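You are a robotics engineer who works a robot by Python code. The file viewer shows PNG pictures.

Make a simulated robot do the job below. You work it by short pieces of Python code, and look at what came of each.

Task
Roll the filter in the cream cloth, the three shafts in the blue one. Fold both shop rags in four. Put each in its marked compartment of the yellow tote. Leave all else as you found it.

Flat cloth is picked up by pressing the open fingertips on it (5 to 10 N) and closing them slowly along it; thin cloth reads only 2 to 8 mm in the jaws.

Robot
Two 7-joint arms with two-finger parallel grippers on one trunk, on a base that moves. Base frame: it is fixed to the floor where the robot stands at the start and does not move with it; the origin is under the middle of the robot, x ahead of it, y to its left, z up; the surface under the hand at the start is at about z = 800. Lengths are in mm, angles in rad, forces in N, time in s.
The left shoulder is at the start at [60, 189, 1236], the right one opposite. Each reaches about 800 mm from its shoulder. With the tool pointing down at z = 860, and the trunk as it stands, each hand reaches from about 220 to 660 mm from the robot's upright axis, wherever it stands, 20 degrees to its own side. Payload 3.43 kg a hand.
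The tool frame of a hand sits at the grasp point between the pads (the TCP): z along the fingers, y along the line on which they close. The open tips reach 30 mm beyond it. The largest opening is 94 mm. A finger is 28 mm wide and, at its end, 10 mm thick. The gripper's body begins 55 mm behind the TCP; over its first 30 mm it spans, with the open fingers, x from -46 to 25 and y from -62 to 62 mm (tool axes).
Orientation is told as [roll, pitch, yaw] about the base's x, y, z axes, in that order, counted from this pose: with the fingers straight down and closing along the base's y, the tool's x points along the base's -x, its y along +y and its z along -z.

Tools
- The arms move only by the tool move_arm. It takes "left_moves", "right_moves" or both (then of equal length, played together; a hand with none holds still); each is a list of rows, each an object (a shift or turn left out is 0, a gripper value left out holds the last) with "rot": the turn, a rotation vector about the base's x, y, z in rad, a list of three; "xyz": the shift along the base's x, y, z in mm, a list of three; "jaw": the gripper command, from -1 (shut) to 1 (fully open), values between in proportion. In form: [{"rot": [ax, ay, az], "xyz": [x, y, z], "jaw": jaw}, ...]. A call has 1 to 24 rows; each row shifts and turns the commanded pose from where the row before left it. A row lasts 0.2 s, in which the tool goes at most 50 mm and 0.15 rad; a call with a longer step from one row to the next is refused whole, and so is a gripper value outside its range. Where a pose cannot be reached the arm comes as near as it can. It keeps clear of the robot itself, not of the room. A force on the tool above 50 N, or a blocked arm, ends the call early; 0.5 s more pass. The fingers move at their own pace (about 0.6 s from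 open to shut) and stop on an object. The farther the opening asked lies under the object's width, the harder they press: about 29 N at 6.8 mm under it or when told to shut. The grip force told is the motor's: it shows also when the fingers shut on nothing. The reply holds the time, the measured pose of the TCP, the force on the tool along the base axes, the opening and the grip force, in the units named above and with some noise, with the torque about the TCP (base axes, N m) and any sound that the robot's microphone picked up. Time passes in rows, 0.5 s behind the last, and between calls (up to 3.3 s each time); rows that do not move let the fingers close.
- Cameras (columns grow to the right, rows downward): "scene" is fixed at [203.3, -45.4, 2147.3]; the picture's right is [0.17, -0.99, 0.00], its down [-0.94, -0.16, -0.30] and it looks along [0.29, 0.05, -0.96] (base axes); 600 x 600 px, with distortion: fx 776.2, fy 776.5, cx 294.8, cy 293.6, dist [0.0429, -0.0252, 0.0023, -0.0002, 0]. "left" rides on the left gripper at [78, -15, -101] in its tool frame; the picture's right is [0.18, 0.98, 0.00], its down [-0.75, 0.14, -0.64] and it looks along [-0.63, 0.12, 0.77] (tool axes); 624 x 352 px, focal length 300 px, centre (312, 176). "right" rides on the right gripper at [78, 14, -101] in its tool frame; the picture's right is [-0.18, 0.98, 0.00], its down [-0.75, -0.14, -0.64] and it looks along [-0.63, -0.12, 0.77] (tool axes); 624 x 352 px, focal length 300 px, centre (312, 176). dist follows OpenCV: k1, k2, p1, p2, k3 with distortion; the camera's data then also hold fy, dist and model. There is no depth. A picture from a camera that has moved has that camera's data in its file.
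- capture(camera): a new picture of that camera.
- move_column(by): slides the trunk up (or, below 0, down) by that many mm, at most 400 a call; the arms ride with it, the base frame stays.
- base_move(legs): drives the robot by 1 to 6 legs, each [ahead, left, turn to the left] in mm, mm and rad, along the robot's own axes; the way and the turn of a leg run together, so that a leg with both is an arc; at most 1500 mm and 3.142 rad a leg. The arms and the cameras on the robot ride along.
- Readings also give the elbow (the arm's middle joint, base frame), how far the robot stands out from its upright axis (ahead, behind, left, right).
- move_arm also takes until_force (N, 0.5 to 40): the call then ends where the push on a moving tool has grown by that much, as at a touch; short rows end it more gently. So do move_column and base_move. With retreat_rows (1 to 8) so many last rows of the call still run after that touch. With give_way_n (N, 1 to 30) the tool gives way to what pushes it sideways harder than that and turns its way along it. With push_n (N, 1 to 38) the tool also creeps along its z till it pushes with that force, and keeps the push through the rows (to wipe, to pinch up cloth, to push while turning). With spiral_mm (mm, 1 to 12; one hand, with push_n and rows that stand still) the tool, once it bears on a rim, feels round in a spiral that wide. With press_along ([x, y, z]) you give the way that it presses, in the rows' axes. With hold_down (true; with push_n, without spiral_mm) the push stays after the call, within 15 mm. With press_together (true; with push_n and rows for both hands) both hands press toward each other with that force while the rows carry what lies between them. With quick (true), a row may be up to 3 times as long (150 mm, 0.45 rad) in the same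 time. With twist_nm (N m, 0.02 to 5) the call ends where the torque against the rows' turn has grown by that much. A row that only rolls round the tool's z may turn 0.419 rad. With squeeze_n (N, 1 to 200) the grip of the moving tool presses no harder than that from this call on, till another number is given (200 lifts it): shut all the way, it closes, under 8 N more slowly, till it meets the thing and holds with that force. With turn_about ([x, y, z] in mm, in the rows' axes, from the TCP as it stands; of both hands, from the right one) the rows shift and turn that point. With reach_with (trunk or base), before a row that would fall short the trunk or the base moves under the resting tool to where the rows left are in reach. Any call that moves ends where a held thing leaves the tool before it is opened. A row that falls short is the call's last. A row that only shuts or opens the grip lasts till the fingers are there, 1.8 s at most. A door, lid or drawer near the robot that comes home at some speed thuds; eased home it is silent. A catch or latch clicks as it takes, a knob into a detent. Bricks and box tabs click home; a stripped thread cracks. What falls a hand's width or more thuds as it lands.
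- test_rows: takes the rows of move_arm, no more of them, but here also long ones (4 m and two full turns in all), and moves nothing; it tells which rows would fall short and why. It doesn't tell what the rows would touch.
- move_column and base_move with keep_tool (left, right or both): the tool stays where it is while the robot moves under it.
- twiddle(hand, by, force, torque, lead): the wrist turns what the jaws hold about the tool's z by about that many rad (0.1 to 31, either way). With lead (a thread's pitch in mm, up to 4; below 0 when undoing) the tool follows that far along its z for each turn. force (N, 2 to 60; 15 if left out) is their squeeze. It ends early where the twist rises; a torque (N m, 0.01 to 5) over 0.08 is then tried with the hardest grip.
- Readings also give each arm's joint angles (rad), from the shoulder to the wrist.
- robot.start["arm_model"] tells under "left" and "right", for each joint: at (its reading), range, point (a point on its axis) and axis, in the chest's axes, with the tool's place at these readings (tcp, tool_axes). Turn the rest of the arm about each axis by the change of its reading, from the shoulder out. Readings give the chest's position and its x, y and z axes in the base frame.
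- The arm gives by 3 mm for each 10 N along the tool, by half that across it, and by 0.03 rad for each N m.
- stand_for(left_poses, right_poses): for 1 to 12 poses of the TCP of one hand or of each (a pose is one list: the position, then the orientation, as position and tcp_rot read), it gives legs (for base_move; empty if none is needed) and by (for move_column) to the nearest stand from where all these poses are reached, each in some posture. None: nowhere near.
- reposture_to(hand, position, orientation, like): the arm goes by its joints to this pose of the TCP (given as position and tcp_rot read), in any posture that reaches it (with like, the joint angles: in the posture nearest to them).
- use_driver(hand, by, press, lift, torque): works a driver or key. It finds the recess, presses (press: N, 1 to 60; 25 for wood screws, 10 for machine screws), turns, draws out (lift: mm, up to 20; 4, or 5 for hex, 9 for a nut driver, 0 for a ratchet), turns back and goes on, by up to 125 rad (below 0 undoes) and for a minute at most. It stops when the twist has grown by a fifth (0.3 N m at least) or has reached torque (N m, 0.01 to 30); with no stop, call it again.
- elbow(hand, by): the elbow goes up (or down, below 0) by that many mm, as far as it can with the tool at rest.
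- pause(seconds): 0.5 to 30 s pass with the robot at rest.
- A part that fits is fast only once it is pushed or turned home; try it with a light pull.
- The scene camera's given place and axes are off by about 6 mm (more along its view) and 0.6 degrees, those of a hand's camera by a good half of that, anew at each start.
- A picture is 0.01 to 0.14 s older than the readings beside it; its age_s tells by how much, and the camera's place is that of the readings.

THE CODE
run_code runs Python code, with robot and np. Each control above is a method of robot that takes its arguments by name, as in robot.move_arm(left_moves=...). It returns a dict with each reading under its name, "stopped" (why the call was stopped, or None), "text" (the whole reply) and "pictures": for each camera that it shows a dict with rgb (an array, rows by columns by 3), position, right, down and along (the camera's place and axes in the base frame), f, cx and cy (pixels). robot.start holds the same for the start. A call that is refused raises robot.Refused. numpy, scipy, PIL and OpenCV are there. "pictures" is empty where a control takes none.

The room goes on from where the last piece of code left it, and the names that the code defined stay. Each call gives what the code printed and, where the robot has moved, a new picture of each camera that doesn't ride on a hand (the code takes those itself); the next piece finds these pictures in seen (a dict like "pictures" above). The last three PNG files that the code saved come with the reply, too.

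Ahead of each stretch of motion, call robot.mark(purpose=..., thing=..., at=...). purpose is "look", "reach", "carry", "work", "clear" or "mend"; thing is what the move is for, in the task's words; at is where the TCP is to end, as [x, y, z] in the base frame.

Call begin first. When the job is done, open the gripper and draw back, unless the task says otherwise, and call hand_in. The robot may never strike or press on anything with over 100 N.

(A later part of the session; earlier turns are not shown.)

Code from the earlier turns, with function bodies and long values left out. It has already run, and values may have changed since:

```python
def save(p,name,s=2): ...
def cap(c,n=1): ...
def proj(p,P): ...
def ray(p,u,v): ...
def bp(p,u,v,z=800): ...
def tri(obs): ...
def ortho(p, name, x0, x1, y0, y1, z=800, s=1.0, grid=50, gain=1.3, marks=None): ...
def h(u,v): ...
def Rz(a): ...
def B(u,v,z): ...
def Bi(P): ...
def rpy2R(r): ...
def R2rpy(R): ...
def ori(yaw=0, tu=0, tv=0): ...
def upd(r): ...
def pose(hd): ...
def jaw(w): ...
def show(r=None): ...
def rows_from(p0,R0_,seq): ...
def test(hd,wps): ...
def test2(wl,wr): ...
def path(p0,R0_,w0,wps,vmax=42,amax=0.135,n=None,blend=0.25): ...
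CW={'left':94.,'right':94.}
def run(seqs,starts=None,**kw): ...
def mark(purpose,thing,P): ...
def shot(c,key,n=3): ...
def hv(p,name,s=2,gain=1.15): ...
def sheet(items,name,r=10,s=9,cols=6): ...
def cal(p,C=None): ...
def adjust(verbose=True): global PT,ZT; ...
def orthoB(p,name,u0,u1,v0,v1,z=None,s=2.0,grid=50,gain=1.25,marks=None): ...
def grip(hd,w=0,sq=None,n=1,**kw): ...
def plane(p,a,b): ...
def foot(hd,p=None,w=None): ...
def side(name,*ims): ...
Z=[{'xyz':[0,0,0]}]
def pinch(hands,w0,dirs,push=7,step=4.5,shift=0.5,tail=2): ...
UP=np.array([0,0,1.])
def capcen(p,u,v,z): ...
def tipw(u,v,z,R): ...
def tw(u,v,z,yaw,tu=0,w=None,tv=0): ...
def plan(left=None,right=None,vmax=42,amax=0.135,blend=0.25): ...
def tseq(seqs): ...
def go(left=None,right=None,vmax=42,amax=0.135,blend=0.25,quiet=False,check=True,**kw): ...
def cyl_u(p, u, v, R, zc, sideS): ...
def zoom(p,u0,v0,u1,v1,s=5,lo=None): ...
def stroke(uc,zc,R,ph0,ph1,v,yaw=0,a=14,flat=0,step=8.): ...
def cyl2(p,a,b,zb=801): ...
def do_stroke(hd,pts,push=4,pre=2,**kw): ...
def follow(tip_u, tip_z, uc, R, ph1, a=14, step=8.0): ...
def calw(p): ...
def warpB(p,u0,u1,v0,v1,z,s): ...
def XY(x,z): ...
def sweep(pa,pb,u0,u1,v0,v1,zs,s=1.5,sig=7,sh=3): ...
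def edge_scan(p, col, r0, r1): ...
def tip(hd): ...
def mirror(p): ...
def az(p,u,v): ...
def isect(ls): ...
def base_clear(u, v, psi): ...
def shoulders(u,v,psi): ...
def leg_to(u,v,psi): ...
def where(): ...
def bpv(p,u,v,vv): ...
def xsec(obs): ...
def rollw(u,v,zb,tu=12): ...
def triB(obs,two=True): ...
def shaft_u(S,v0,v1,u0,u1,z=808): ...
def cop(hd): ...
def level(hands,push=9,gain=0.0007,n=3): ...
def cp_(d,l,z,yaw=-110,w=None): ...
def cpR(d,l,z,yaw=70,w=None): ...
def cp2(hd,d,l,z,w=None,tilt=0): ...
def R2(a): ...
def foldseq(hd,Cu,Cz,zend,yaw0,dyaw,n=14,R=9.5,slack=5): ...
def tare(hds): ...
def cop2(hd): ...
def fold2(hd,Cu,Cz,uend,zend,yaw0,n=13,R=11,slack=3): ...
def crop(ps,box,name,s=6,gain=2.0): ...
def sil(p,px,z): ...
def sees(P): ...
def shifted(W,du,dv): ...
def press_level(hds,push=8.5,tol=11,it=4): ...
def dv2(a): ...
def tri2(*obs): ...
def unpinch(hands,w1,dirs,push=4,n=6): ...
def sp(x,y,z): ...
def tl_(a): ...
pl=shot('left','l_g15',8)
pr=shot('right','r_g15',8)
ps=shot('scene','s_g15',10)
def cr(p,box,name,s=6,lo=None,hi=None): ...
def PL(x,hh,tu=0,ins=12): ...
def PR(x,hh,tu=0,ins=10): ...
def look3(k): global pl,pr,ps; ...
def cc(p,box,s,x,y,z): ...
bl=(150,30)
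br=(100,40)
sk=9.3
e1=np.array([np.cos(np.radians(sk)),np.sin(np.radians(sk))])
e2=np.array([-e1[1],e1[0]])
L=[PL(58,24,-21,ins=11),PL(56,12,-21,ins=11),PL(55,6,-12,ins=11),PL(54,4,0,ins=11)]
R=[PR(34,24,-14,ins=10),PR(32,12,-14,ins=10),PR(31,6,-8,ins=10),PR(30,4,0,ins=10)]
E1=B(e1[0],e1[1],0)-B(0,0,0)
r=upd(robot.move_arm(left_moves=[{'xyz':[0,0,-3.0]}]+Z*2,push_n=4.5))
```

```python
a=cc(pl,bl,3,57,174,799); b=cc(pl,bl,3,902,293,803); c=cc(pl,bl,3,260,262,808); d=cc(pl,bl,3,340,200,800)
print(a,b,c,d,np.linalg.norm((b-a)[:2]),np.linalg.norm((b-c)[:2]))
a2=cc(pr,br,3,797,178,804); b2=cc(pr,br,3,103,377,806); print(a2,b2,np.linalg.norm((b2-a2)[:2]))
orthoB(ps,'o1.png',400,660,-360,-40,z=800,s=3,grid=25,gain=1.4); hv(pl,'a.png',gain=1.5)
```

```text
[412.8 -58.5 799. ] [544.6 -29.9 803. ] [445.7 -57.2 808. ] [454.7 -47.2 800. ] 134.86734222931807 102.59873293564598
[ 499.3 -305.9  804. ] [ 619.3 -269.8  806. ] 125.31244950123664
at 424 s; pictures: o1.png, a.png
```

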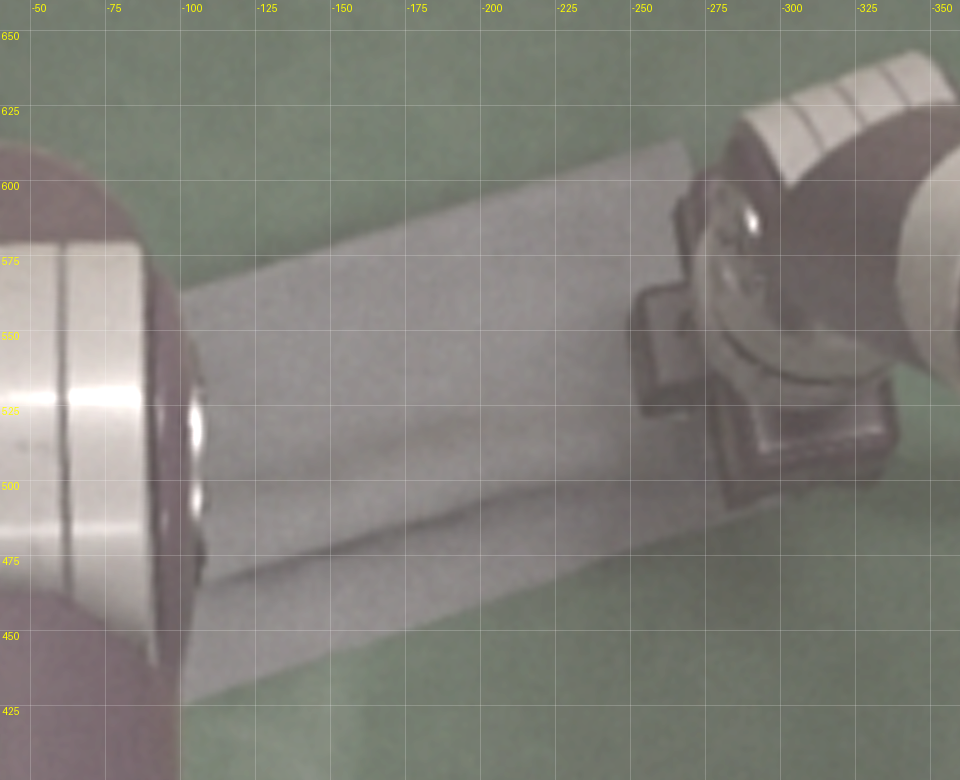

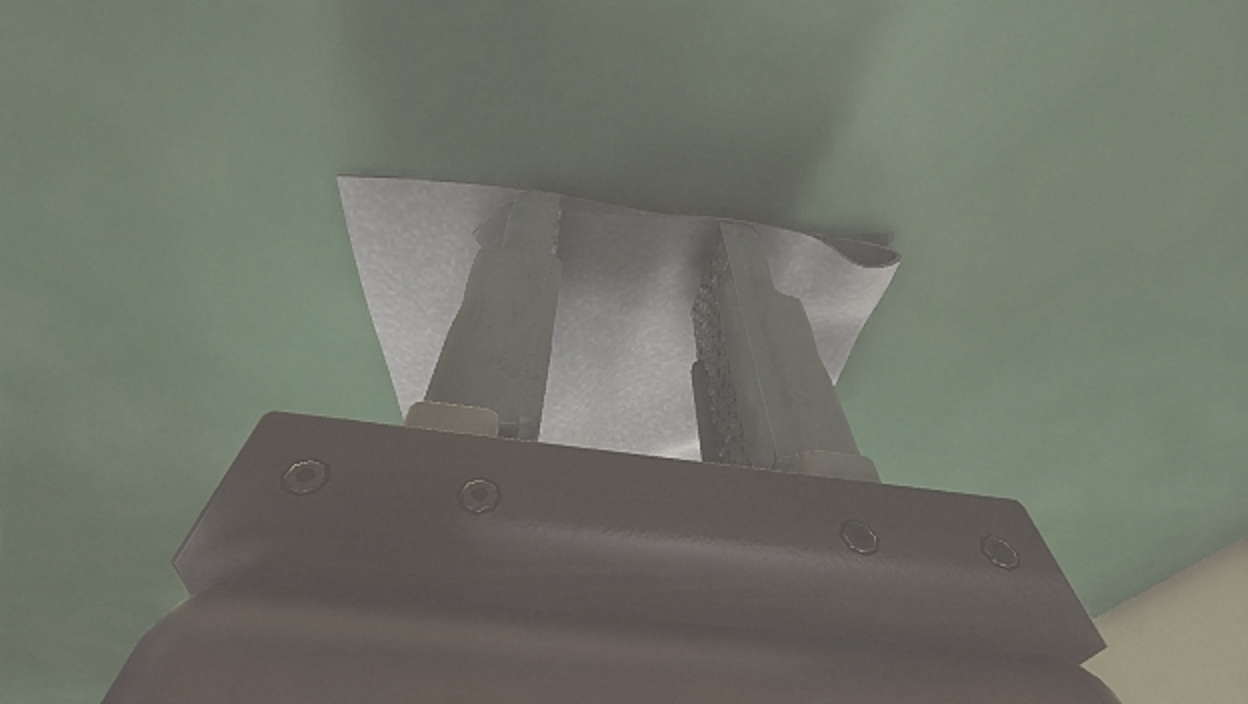

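```python
sk=16.5; e1=np.array([np.cos(np.radians(sk)),np.sin(np.radians(sk))]); e2=np.array([-e1[1],e1[0]])
E1=B(e1[0],e1[1],0)-B(0,0,0); E2=B(e2[0],e2[1],0)-B(0,0,0)
n=5; d=(-E1*22-E2*3)/n
mark('clear','grey shop rag',pose('right')[0]+d*n)
r=upd(robot.move_arm(right_moves=[{'xyz':[float(a) for a in d],'jaw':jaw(3+39*(i+1)/n)} for i in range(n)]+Z)); CW['right']=42; show(r)
look3('g19')
```

```text
t 425.8 stopped None
  left uvz [483.6 -55.5 829.8] rpy [ -0.1   0.1 -80.5] F [0.7 0.3 4.3] w 37.4 g 0.0
  right uvz [ 504.1 -297.   836.6] rpy [ 0.1 -0.2 99.8] F [ 0.3 -0.2  0.6] w 41.9 g 0.0
  > right joints allow a turn about the tool's z of: [4.363, -1.571]
[483.5 -55.4 799.8] [ 504.1 -296.9  806.6]
at 426 s; pictures: scene, b.png, a.png, c.png
```

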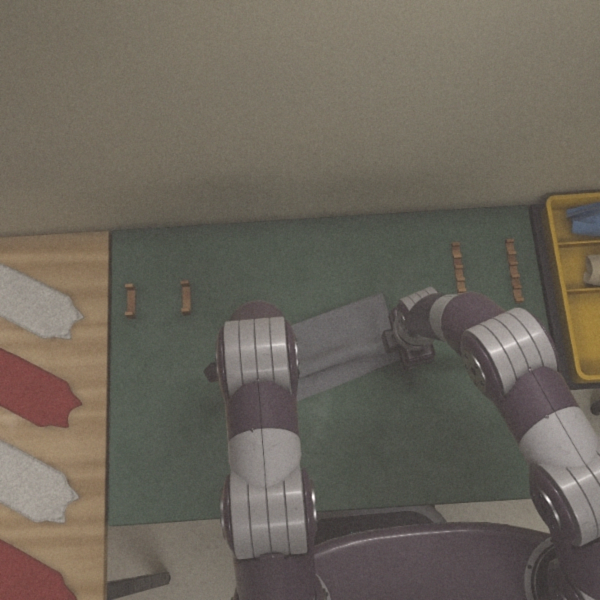

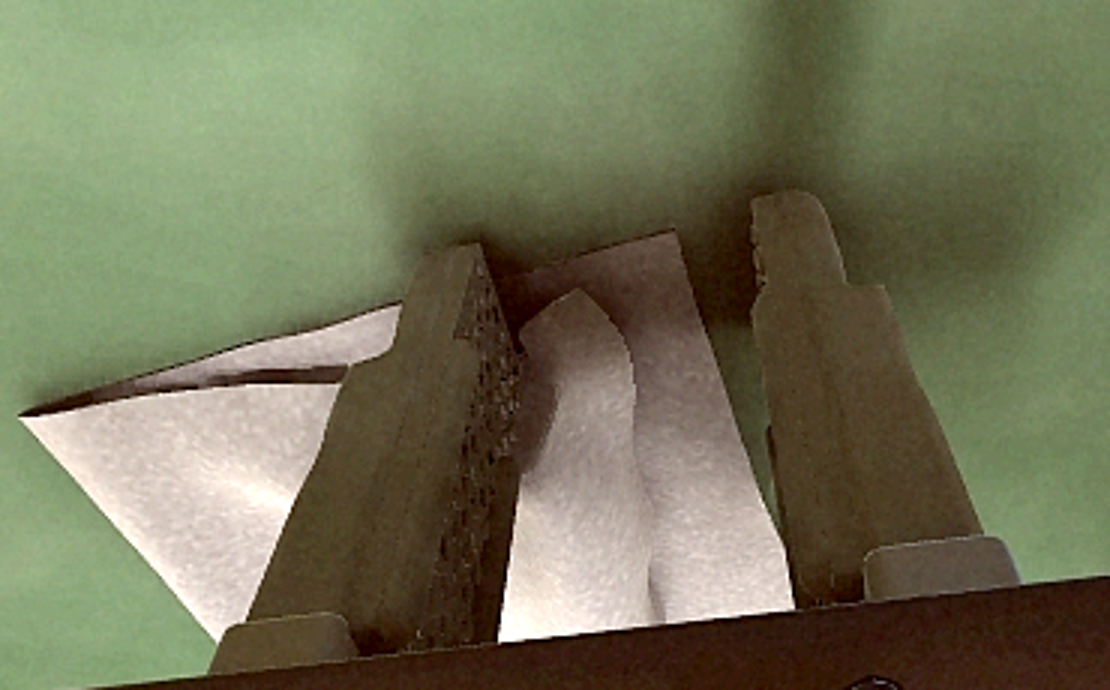

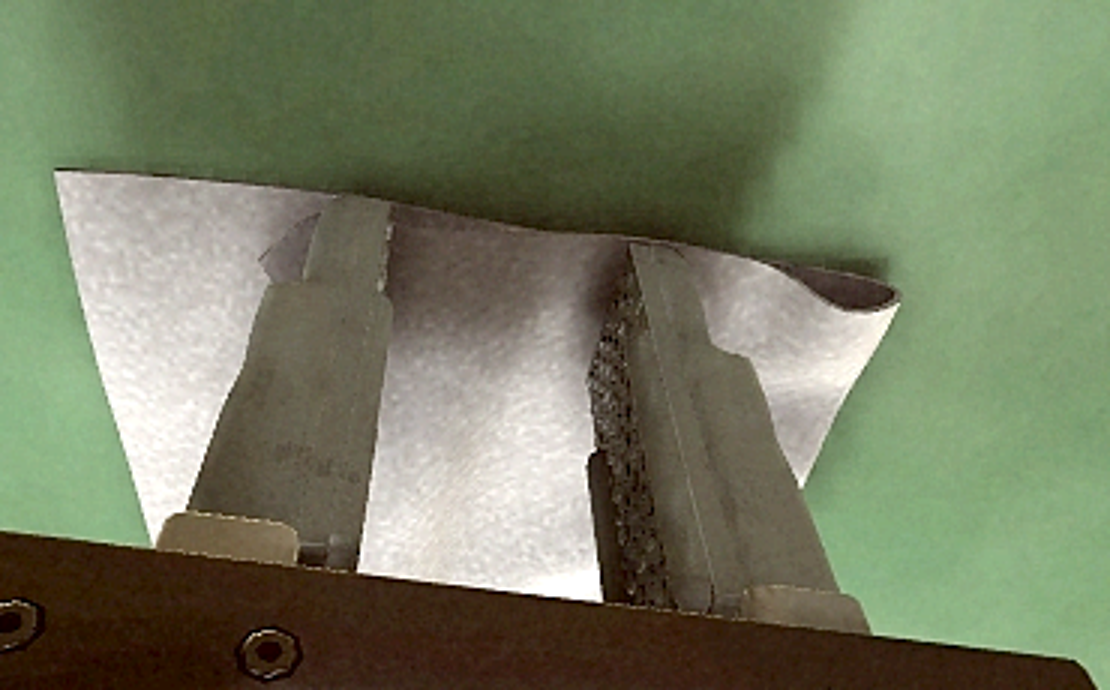

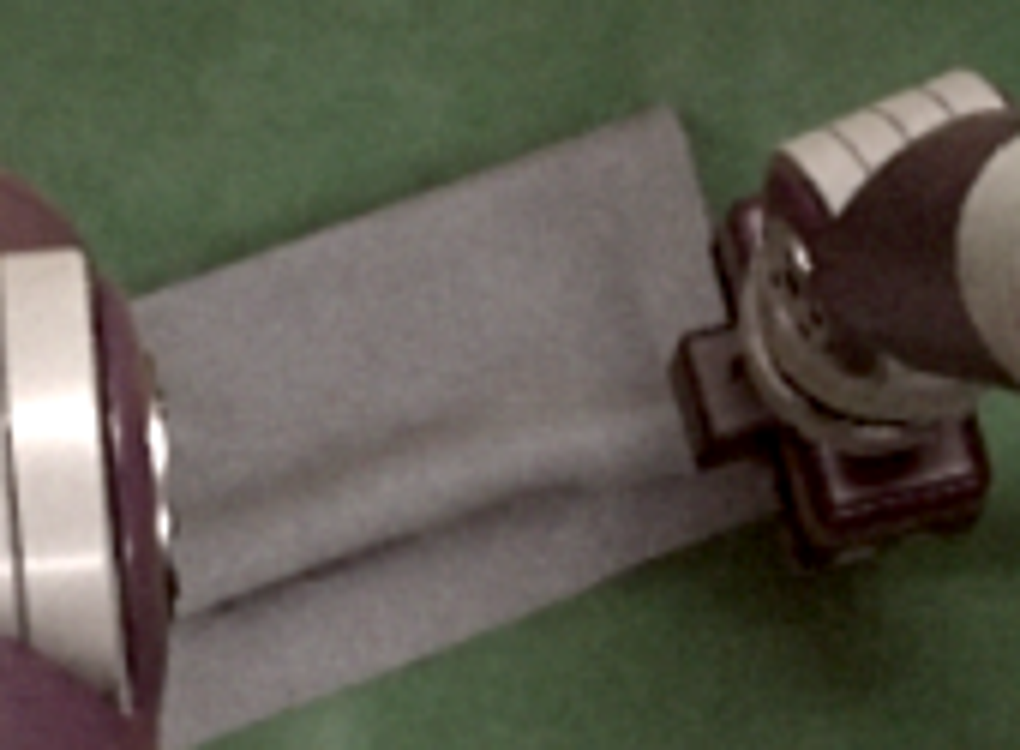

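```python
L=[tw(483,-55,815,-80.7),tw(478,-58,862,-74)]
R=[tw(503,-299,822,100),tw(515,-285,870,106)]
mark('clear','grey shop rag',R[-1][0])
go(left=L,right=R,vmax=22)
look3('g20'); hv(pl,'a.png',gain=1.5); hv(pr,'b.png',gain=1.6)
```

```text
t 427.3 stopped None
  left uvz [476.3 -57.7 890. ] rpy [  0.1   0.1 -74.2] F [-0.2  0.1 -0.3] w 37.7 g 0.1
  right uvz [ 515.  -284.9  901. ] rpy [ -0.2   0.3 105.4] F [-0.1 -0.7  0.5] w 41.9 g 0.2
  > left joints allow a turn about the tool's z of: [1.571, -4.189]
  > right joints allow a turn about the tool's z of: [4.363, -1.396]
[476.3 -57.6 860. ] [ 515.1 -285.   871. ]
at 427 s; pictures: scene, c.png, a.png, b.png
```

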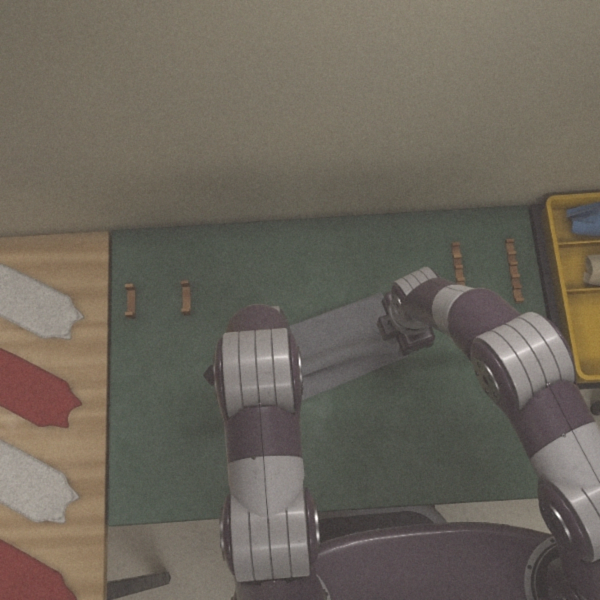

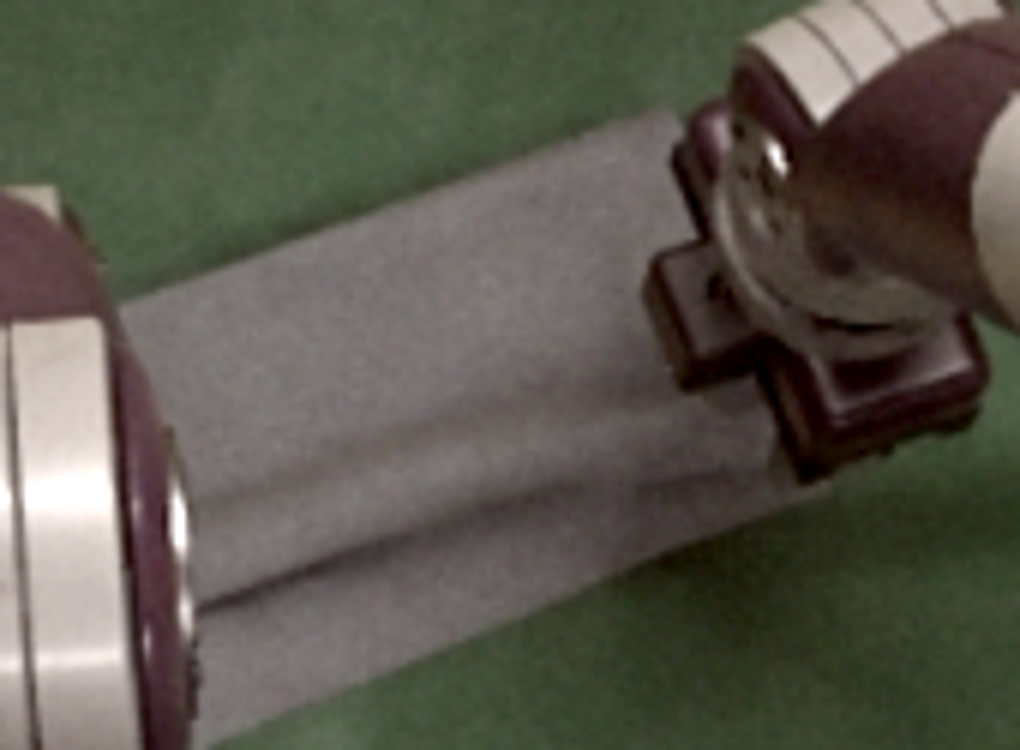

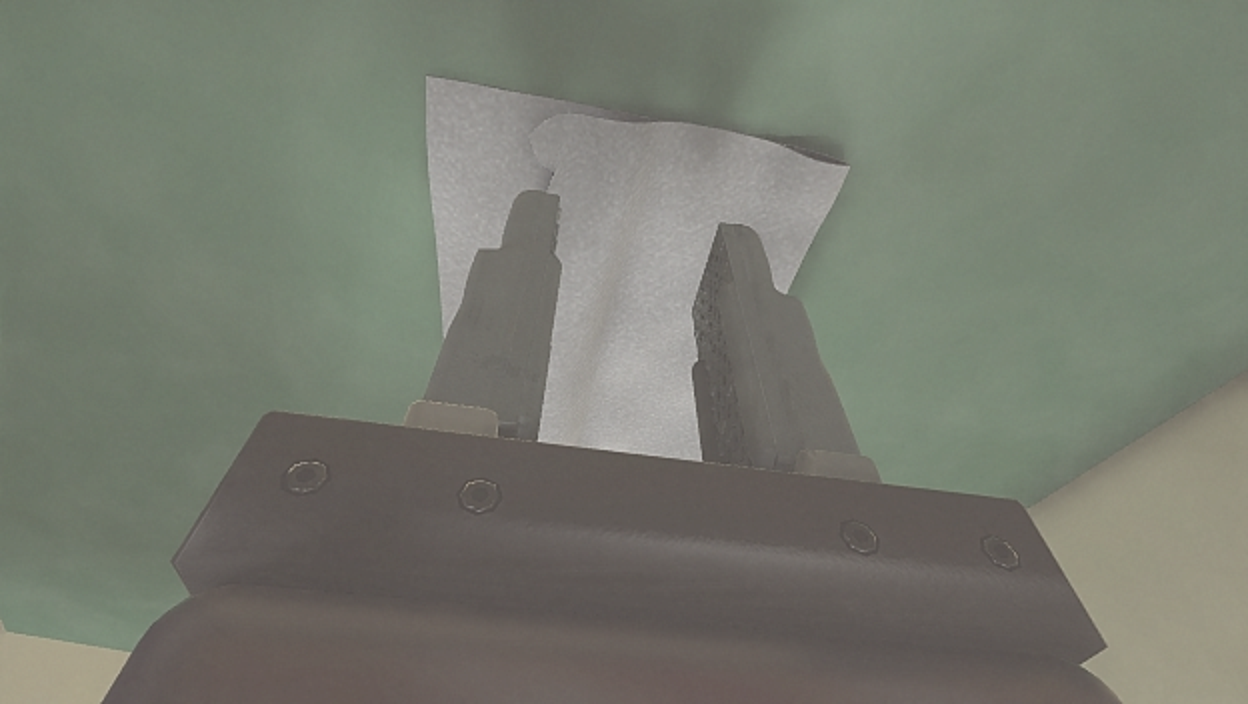

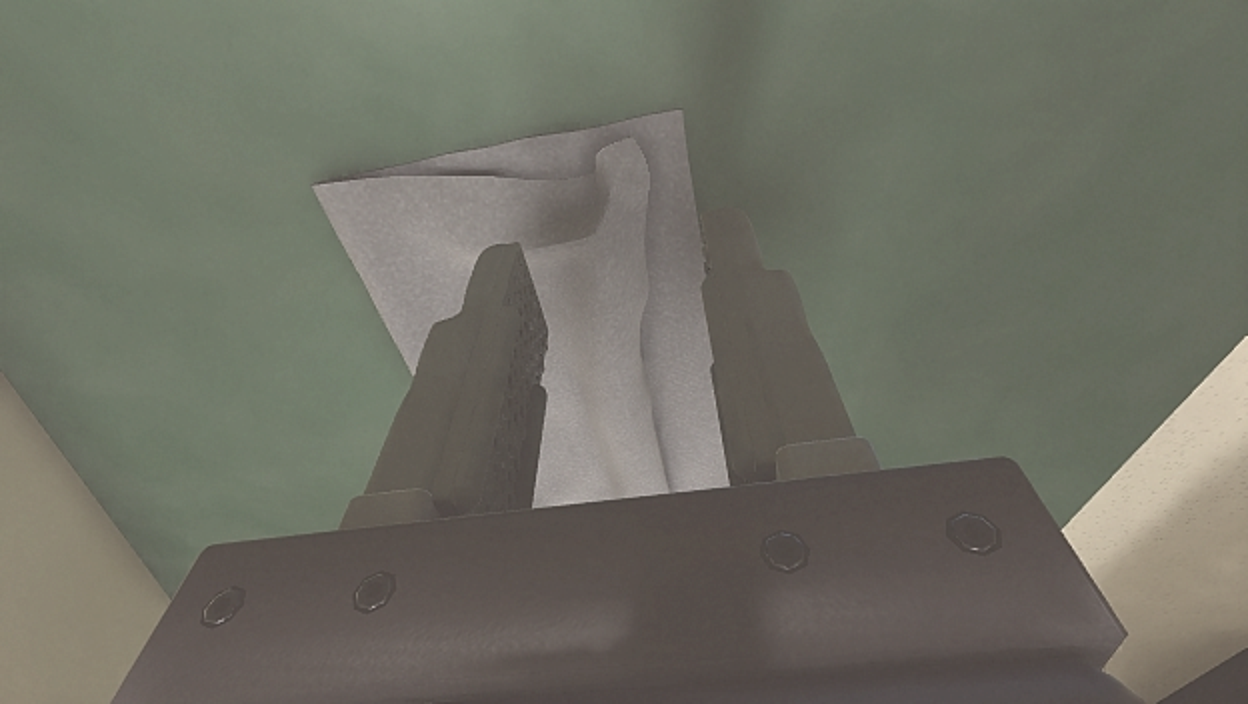

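```python
print('L bottom',capcen(pl,427,75,799),'crease',capcen(pl,850,166,803),'top',capcen(pl,531,140,803),capcen(pl,531,140,808),capcen(pl,552,175,803))
print('R bottom',capcen(pr,682,109,804),'crease',capcen(pr,313,185,806),'top',capcen(pr,635,138,807))
cr(pl,(200,25,440,140),'a.png',5); cr(pr,(145,40,385,260),'b.png',4)
orthoB(ps,'o1.png',400,660,-360,-40,z=800,s=3,grid=25,gain=1.4)
```

```text
L bottom [410.  -60.9 799. ] crease [540.5 -25.9 803. ] top [444.8 -63.9 803. ] [444.7 -61.9 808. ] [455.1 -71.7 803. ]
R bottom [ 498.8 -306.1  804. ] crease [ 618.7 -270.5  806. ] top [ 512.6 -296.8  807. ]
at 427 s; pictures: a.png, b.png, o1.png
```

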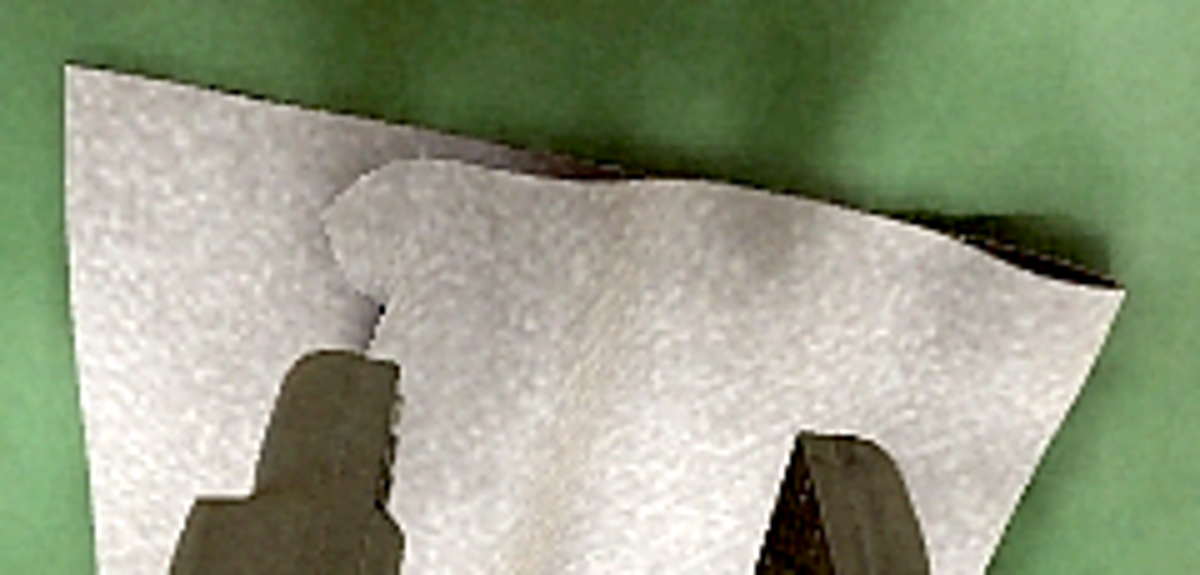

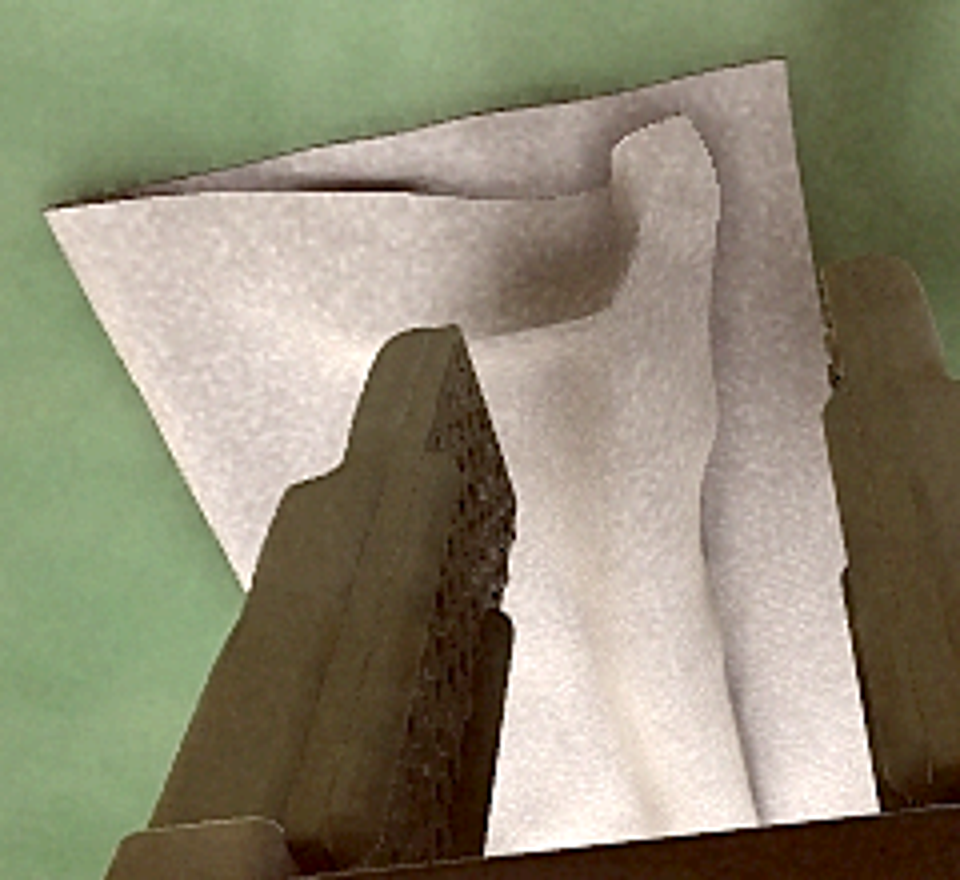

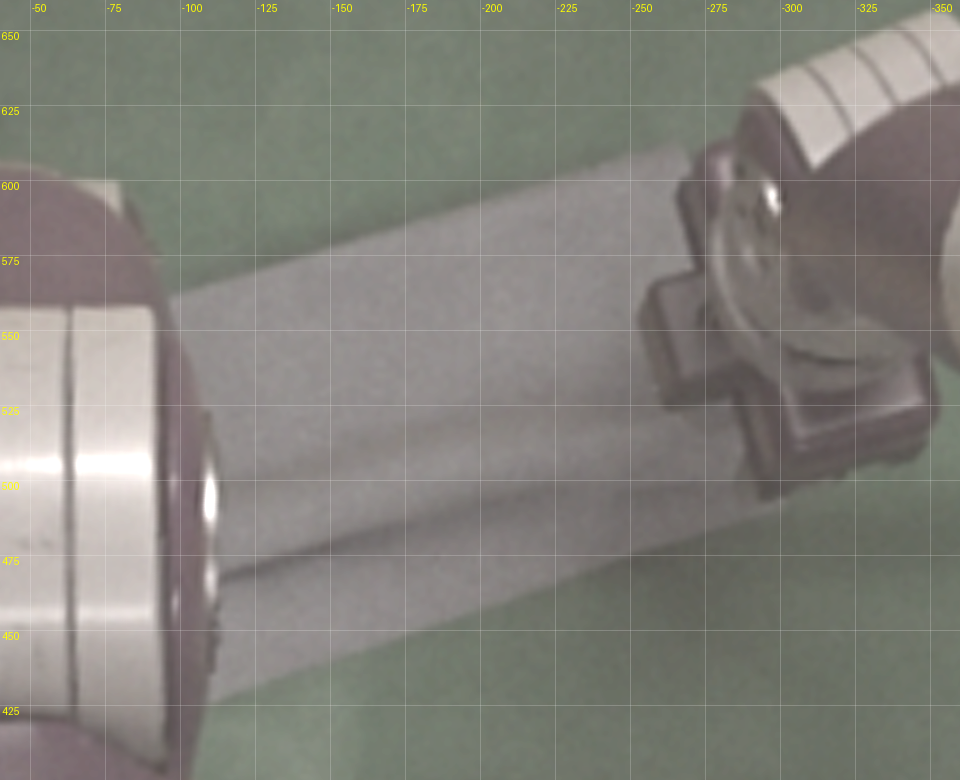

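```python
sk=15.3; e1=np.array([np.cos(np.radians(sk)),np.sin(np.radians(sk))]); e2=np.array([-e1[1],e1[0]])
E1=B(e1[0],e1[1],0)-B(0,0,0); E2=B(e2[0],e2[1],0)-B(0,0,0)
cL=np.array([410.0,-60.9])
def PL(x,z,ins=10,w=None,tu=0):
    q=cL+x*e1-ins*e2; return tw(q[0],q[1],z,-90+sk,tu=tu,tv=tu*np.sin(np.radians(sk)),w=w)
L=[PL(40,835,w=36),PL(39,818,w=34)]
mark('mend','grey shop rag',L[-1][0])
go(left=L,vmax=22)
pl2=shot('left','l_g21',6); cr(pl2,(170,40,500,230),'a.png',3); print(tip('left'))
```

```text
t 428.6 stopped None
  left uvz [450.4 -59.9 848.4] rpy [  0.    0.1 -74.8] F [-0.3  0.1 -0.3] w 34.6 g 0.0
  right uvz [ 515.  -285.   900.8] rpy [ -0.2   0.3 105.4] F [-0.1 -0.7  0.6] w 41.9 g 0.0
  > left joints allow a turn about the tool's z of: [1.571, -4.189]
[450.40309015 -59.85117243 818.40006   ]
at 429 s; pictures: scene, a.png
```

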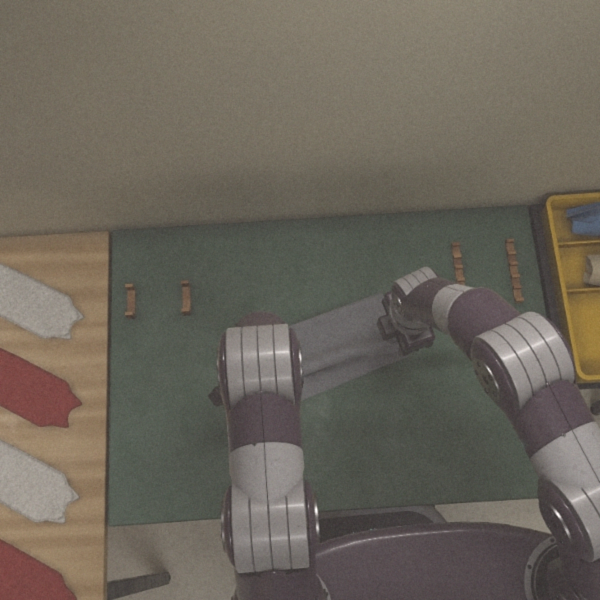

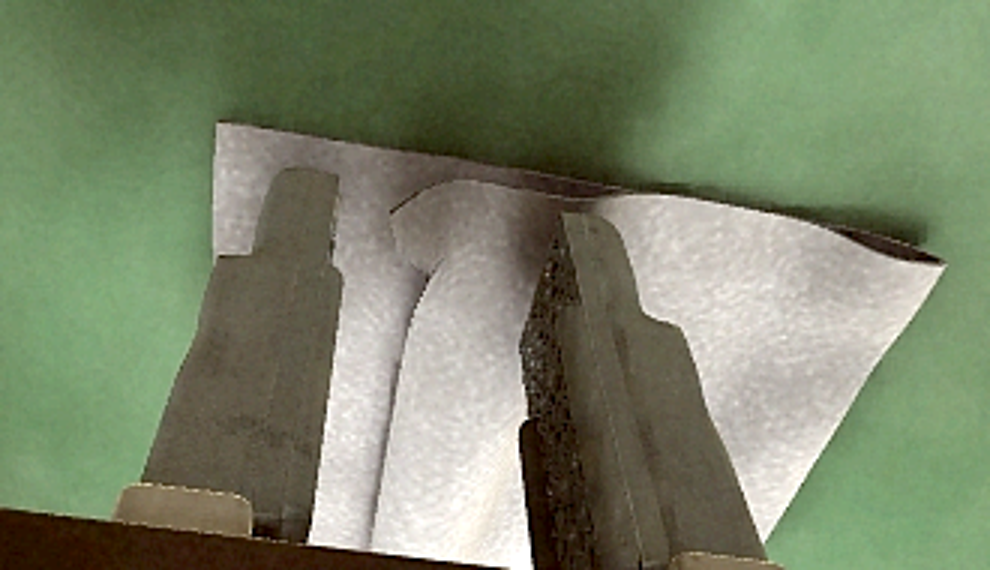

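```python
def tri(obs):
    A=np.zeros((3,3));b=np.zeros(3)
    for p,(x,y) in obs:
        P0=capcen(p,x,y,780.0).astype(float);P1=capcen(p,x,y,900.0).astype(float);d=(P1-P0)/np.linalg.norm(P1-P0)
        M=np.eye(3)-np.outer(d,d);A+=M;b+=M@P0
    return np.linalg.solve(A,b).round(1)
def px(box,s,x,y): return (2*(box[0]+x/s),2*(box[1]+y/s))
def loc(P): 
    d=np.asarray(P[:2])-cL; return np.array([d@e1,-d@e2,P[2]]).round(1)
for a_,b_ in [((322,212),(391,213)),((66,64),(217,122)),((1125,290),(945,265)),((382,305),(428,277))]:
    P=tri([(pl,px((200,25),5,*a_)),(pl2,px((170,40),3,*b_))]); print(P,loc(P))
for z in (800,805,810,815): print(z,loc(capcen(pl,*px((200,25),5,322,212),z)),loc(capcen(pl2,*px((170,40),3,391,213),z)), loc(capcen(pl2,*px((170,40),3,217,122),z)))
```

```text
[443.9 -65.7 795.2] [ 31.4  13.6 795.2]
[409.  -63.3 793.8] [ -1.6   2.1 793.8]
[541.5 -26.5 801.1] [135.9   1.5 801.1]
[455.1 -72.3 799.8] [ 40.5  22.9 799.8]
800 [ 31.7  11.8 800. ] [ 31.2  10.8 800. ] [-6.e-01 -7.e-01  8.e+02]
805 [ 32.1   9.8 805. ] [ 30.9   8.2 805. ] [ 1.00e-01 -3.00e+00  8.05e+02]
810 [ 32.6   7.9 810. ] [ 30.7   5.5 810. ] [  0.9  -5.2 810. ]
815 [ 33.    5.8 815. ] [ 30.4   2.8 815. ] [  1.7  -7.5 815. ]
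at 429 s; pictures: none, as the robot has not moved
```

```python
L=[PL(39,800.3,ins=14,w=34)]
mark('mend','grey shop rag',PL(52,800.3,ins=14)[0])
go(left=L,vmax=10)
n=7; d=E1*13.5/n
r=upd(robot.move_arm(left_moves=[{'xyz':[float(a) for a in d],'jaw':jaw(34*(1-(i+1)/n))} for i in range(n)]+Z*2)); CW['left']=0; show(r)
pl2=shot('left','l_g22',6); cr(pl2,(170,40,500,230),'a.png',3); print(tip('left'))
```

```text
t 429.3 stopped None
  left uvz [451.6 -64.8 830.6] rpy [  0.    0.1 -74.8] F [-0.2  0.3 -0.1] w 34.6 g 0.1
  right uvz [ 515.  -285.   900.8] rpy [ -0.2   0.3 105.4] F [ 0.1 -0.6  0.7] w 41.9 g 0.2
  > left joints allow a turn about the tool's z of: [1.571, -4.363]
t 431.2 stopped None
  left uvz [464.7 -60.9 830.8] rpy [ -0.4  -0.1 -74.8] F [-0.6 -0.1  1.2] w 2.9 g 3.6
  right uvz [ 514.9 -285.1  900.9] rpy [ -0.2   0.3 105.4] F [-0.1 -0.7  0.5] w 41.9 g 0.2
  > left joints allow a turn about the tool's z of: [1.571, -4.363]
[464.50354568 -60.9676001  800.800795  ]
at 431 s; pictures: scene, a.png
```

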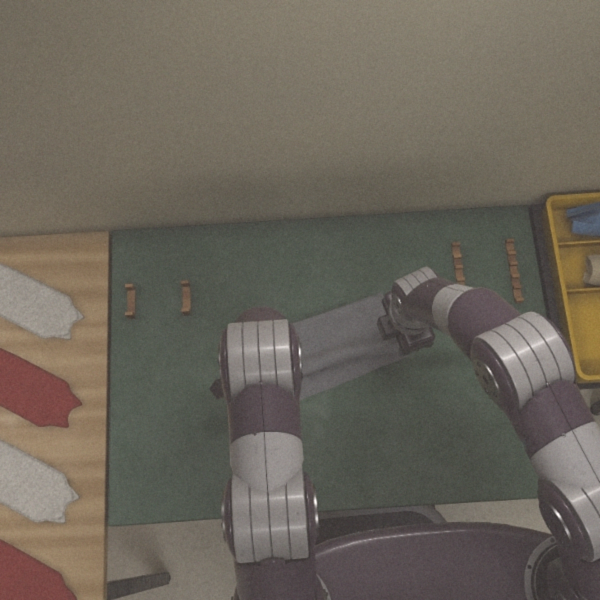

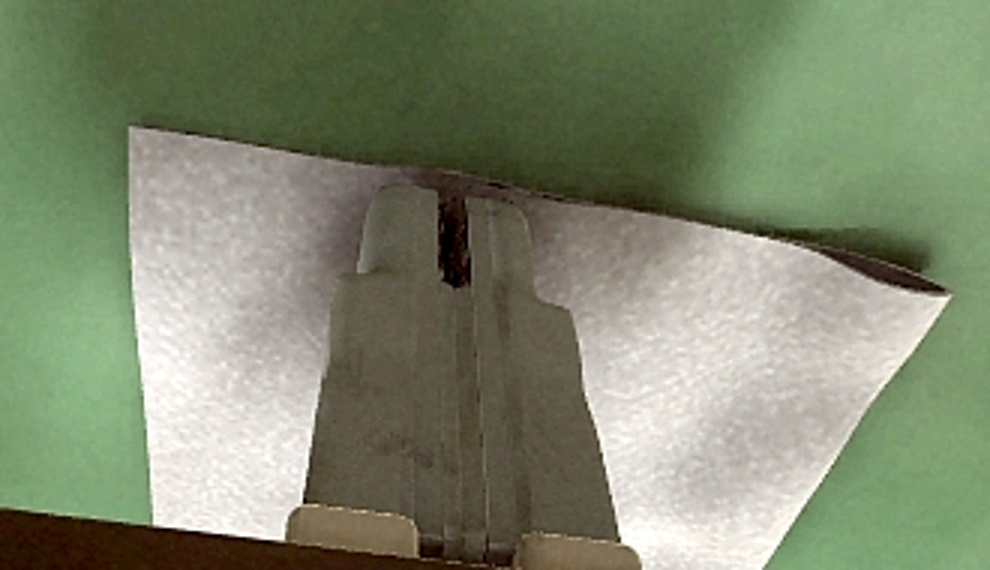

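```python
bl=(170,40)
print(loc(capcen(pl2,*px(bl,3,129,126),799)),loc(capcen(pl2,*px(bl,3,951,295),803)))
L=[PL(53,815,ins=14),PL(46,828,ins=13),PL(34,826,ins=13),PL(25,816,ins=13)]
mark('mend','grey shop rag',L[-1][0])
go(left=L,vmax=12)
pl2=shot('left','l_g23',6); cr(pl2,(170,40,540,230),'a.png',3); print(tip('left'))
ps=shot('scene','s_g23',8); cr(ps,(270,275,440,420),'c.png',6)
```

```text
[ 2.10e+00 -1.00e-01  7.99e+02] [138.1   2.1 803. ]
t 432.9 stopped None
  left uvz [437.2 -67.3 845.9] rpy [  0.1  -0.2 -74.8] F [-0.1  0.  -0.6] w 2.9 g 4.4
  right uvz [ 515.1 -285.   900.8] rpy [ -0.2   0.3 105.4] F [-0.  -0.6  0.6] w 41.9 g 0.0
  > left joints allow a turn about the tool's z of: [1.745, -4.189]
[437.31699541 -67.44474467 815.9003    ]
at 433 s; pictures: scene, a.png, c.png
```

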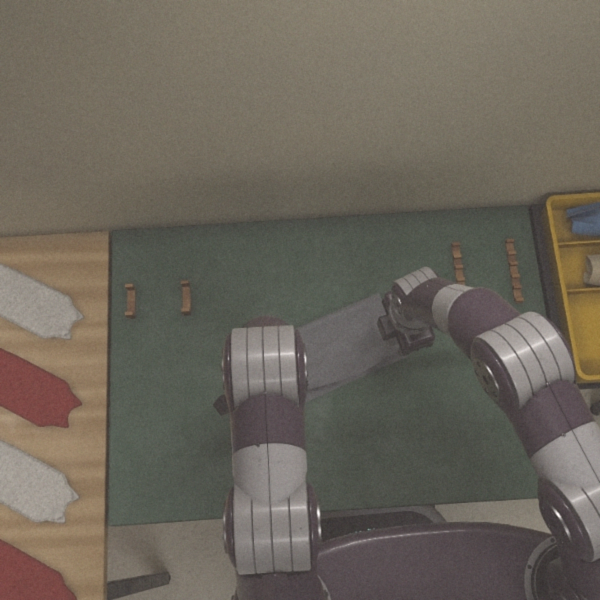

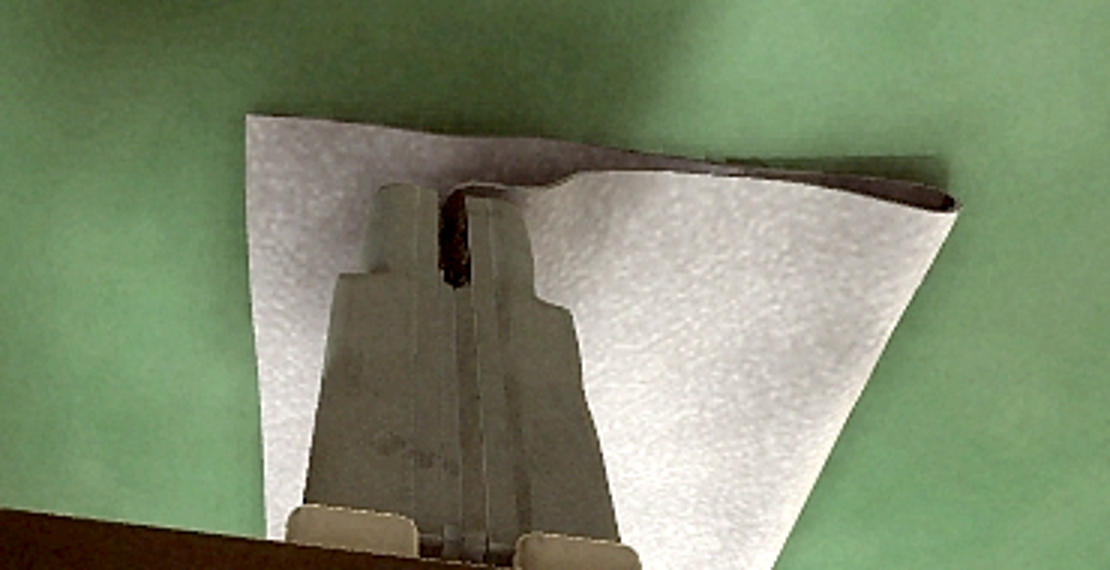

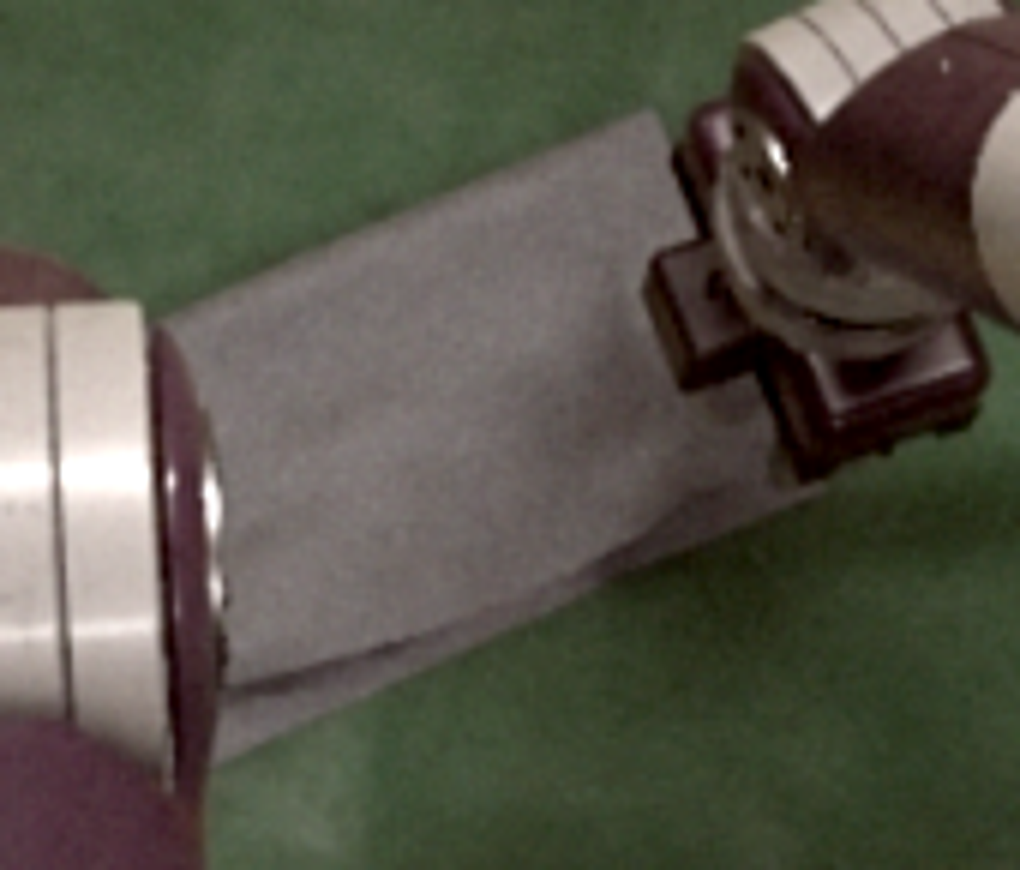

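```python
A=capcen(pl2,*px(bl,3,246,114),799);Bc=capcen(pl2,*px(bl,3,961,207),804);print(A,loc(A),Bc,loc(Bc),loc(tip('left')))
pr=shot('right','r_g23',6); cr(pr,(145,40,385,260),'b.png',4)
orthoB(ps,'o1.png',400,660,-360,-40,z=800,s=3,grid=25,gain=1.4)
```

```text
[400.2 -64.  799. ] [-1.03e+01  4.00e-01  7.99e+02] [517.4 -23.3 804. ] [113.5  -7.9 804. ] [ 24.6  13.5 815.9]
at 433 s; pictures: b.png, o1.png
```

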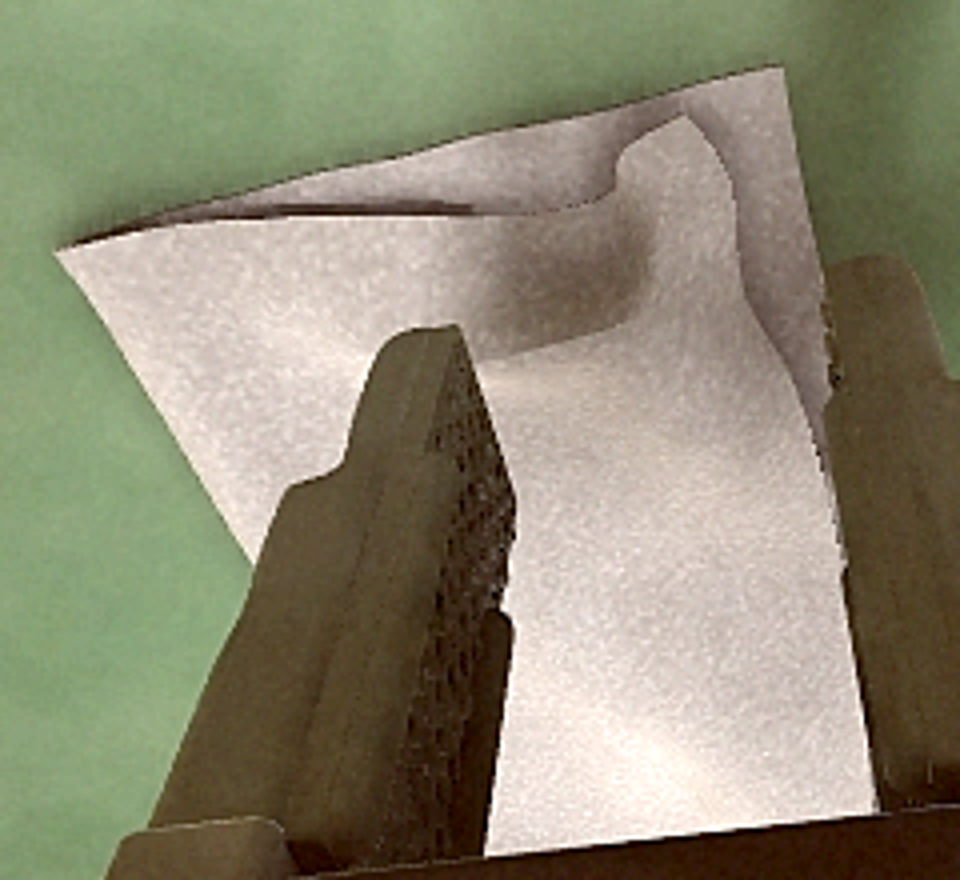

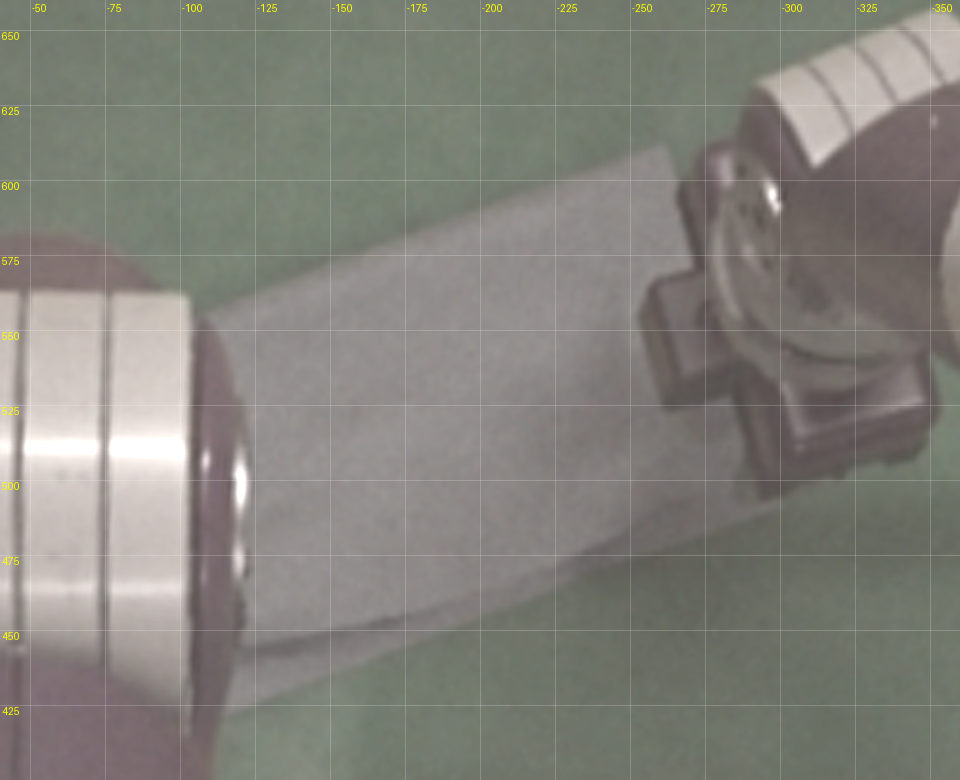

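```python
L=[PL(20,802.5,ins=13)]
mark('mend','grey shop rag',L[-1][0])
go(left=L,vmax=10,quiet=True)
n=4; d=-E1*19/n
mark('clear','grey shop rag',B(400,60,960))
r=upd(robot.move_arm(left_moves=[{'xyz':[float(a) for a in d+UP*0.3],'jaw':jaw(3+36*(i+1)/n)} for i in range(n)])); CW['left']=39
t=tip('left')
go(left=[tw(t[0]-2,t[1],822,-74.7),tw(t[0],t[1]+12,865,-74.7)],vmax=25)
pl2=shot('left','l_g24',6); cr(pl2,(170,20,540,230),'a.png',3); print(tip('left'))
ps=shot('scene','s_g24',8); cr(ps,(270,275,440,420),'c.png',6)
```

```text
t 436.1 stopped None
  left uvz [413.8 -60.3 894.4] rpy [  0.    0.1 -74.8] F [-0.3  0.4 -0.3] w 39.0 g 0.0
  right uvz [ 515.  -285.   900.8] rpy [ -0.2   0.3 105.4] F [-0.1 -0.7  0.7] w 41.9 g 0.0
  > left joints allow a turn about the tool's z of: [1.745, -4.189]
[413.80662825 -60.24989089 864.40006   ]
at 436 s; pictures: scene, a.png, c.png
```

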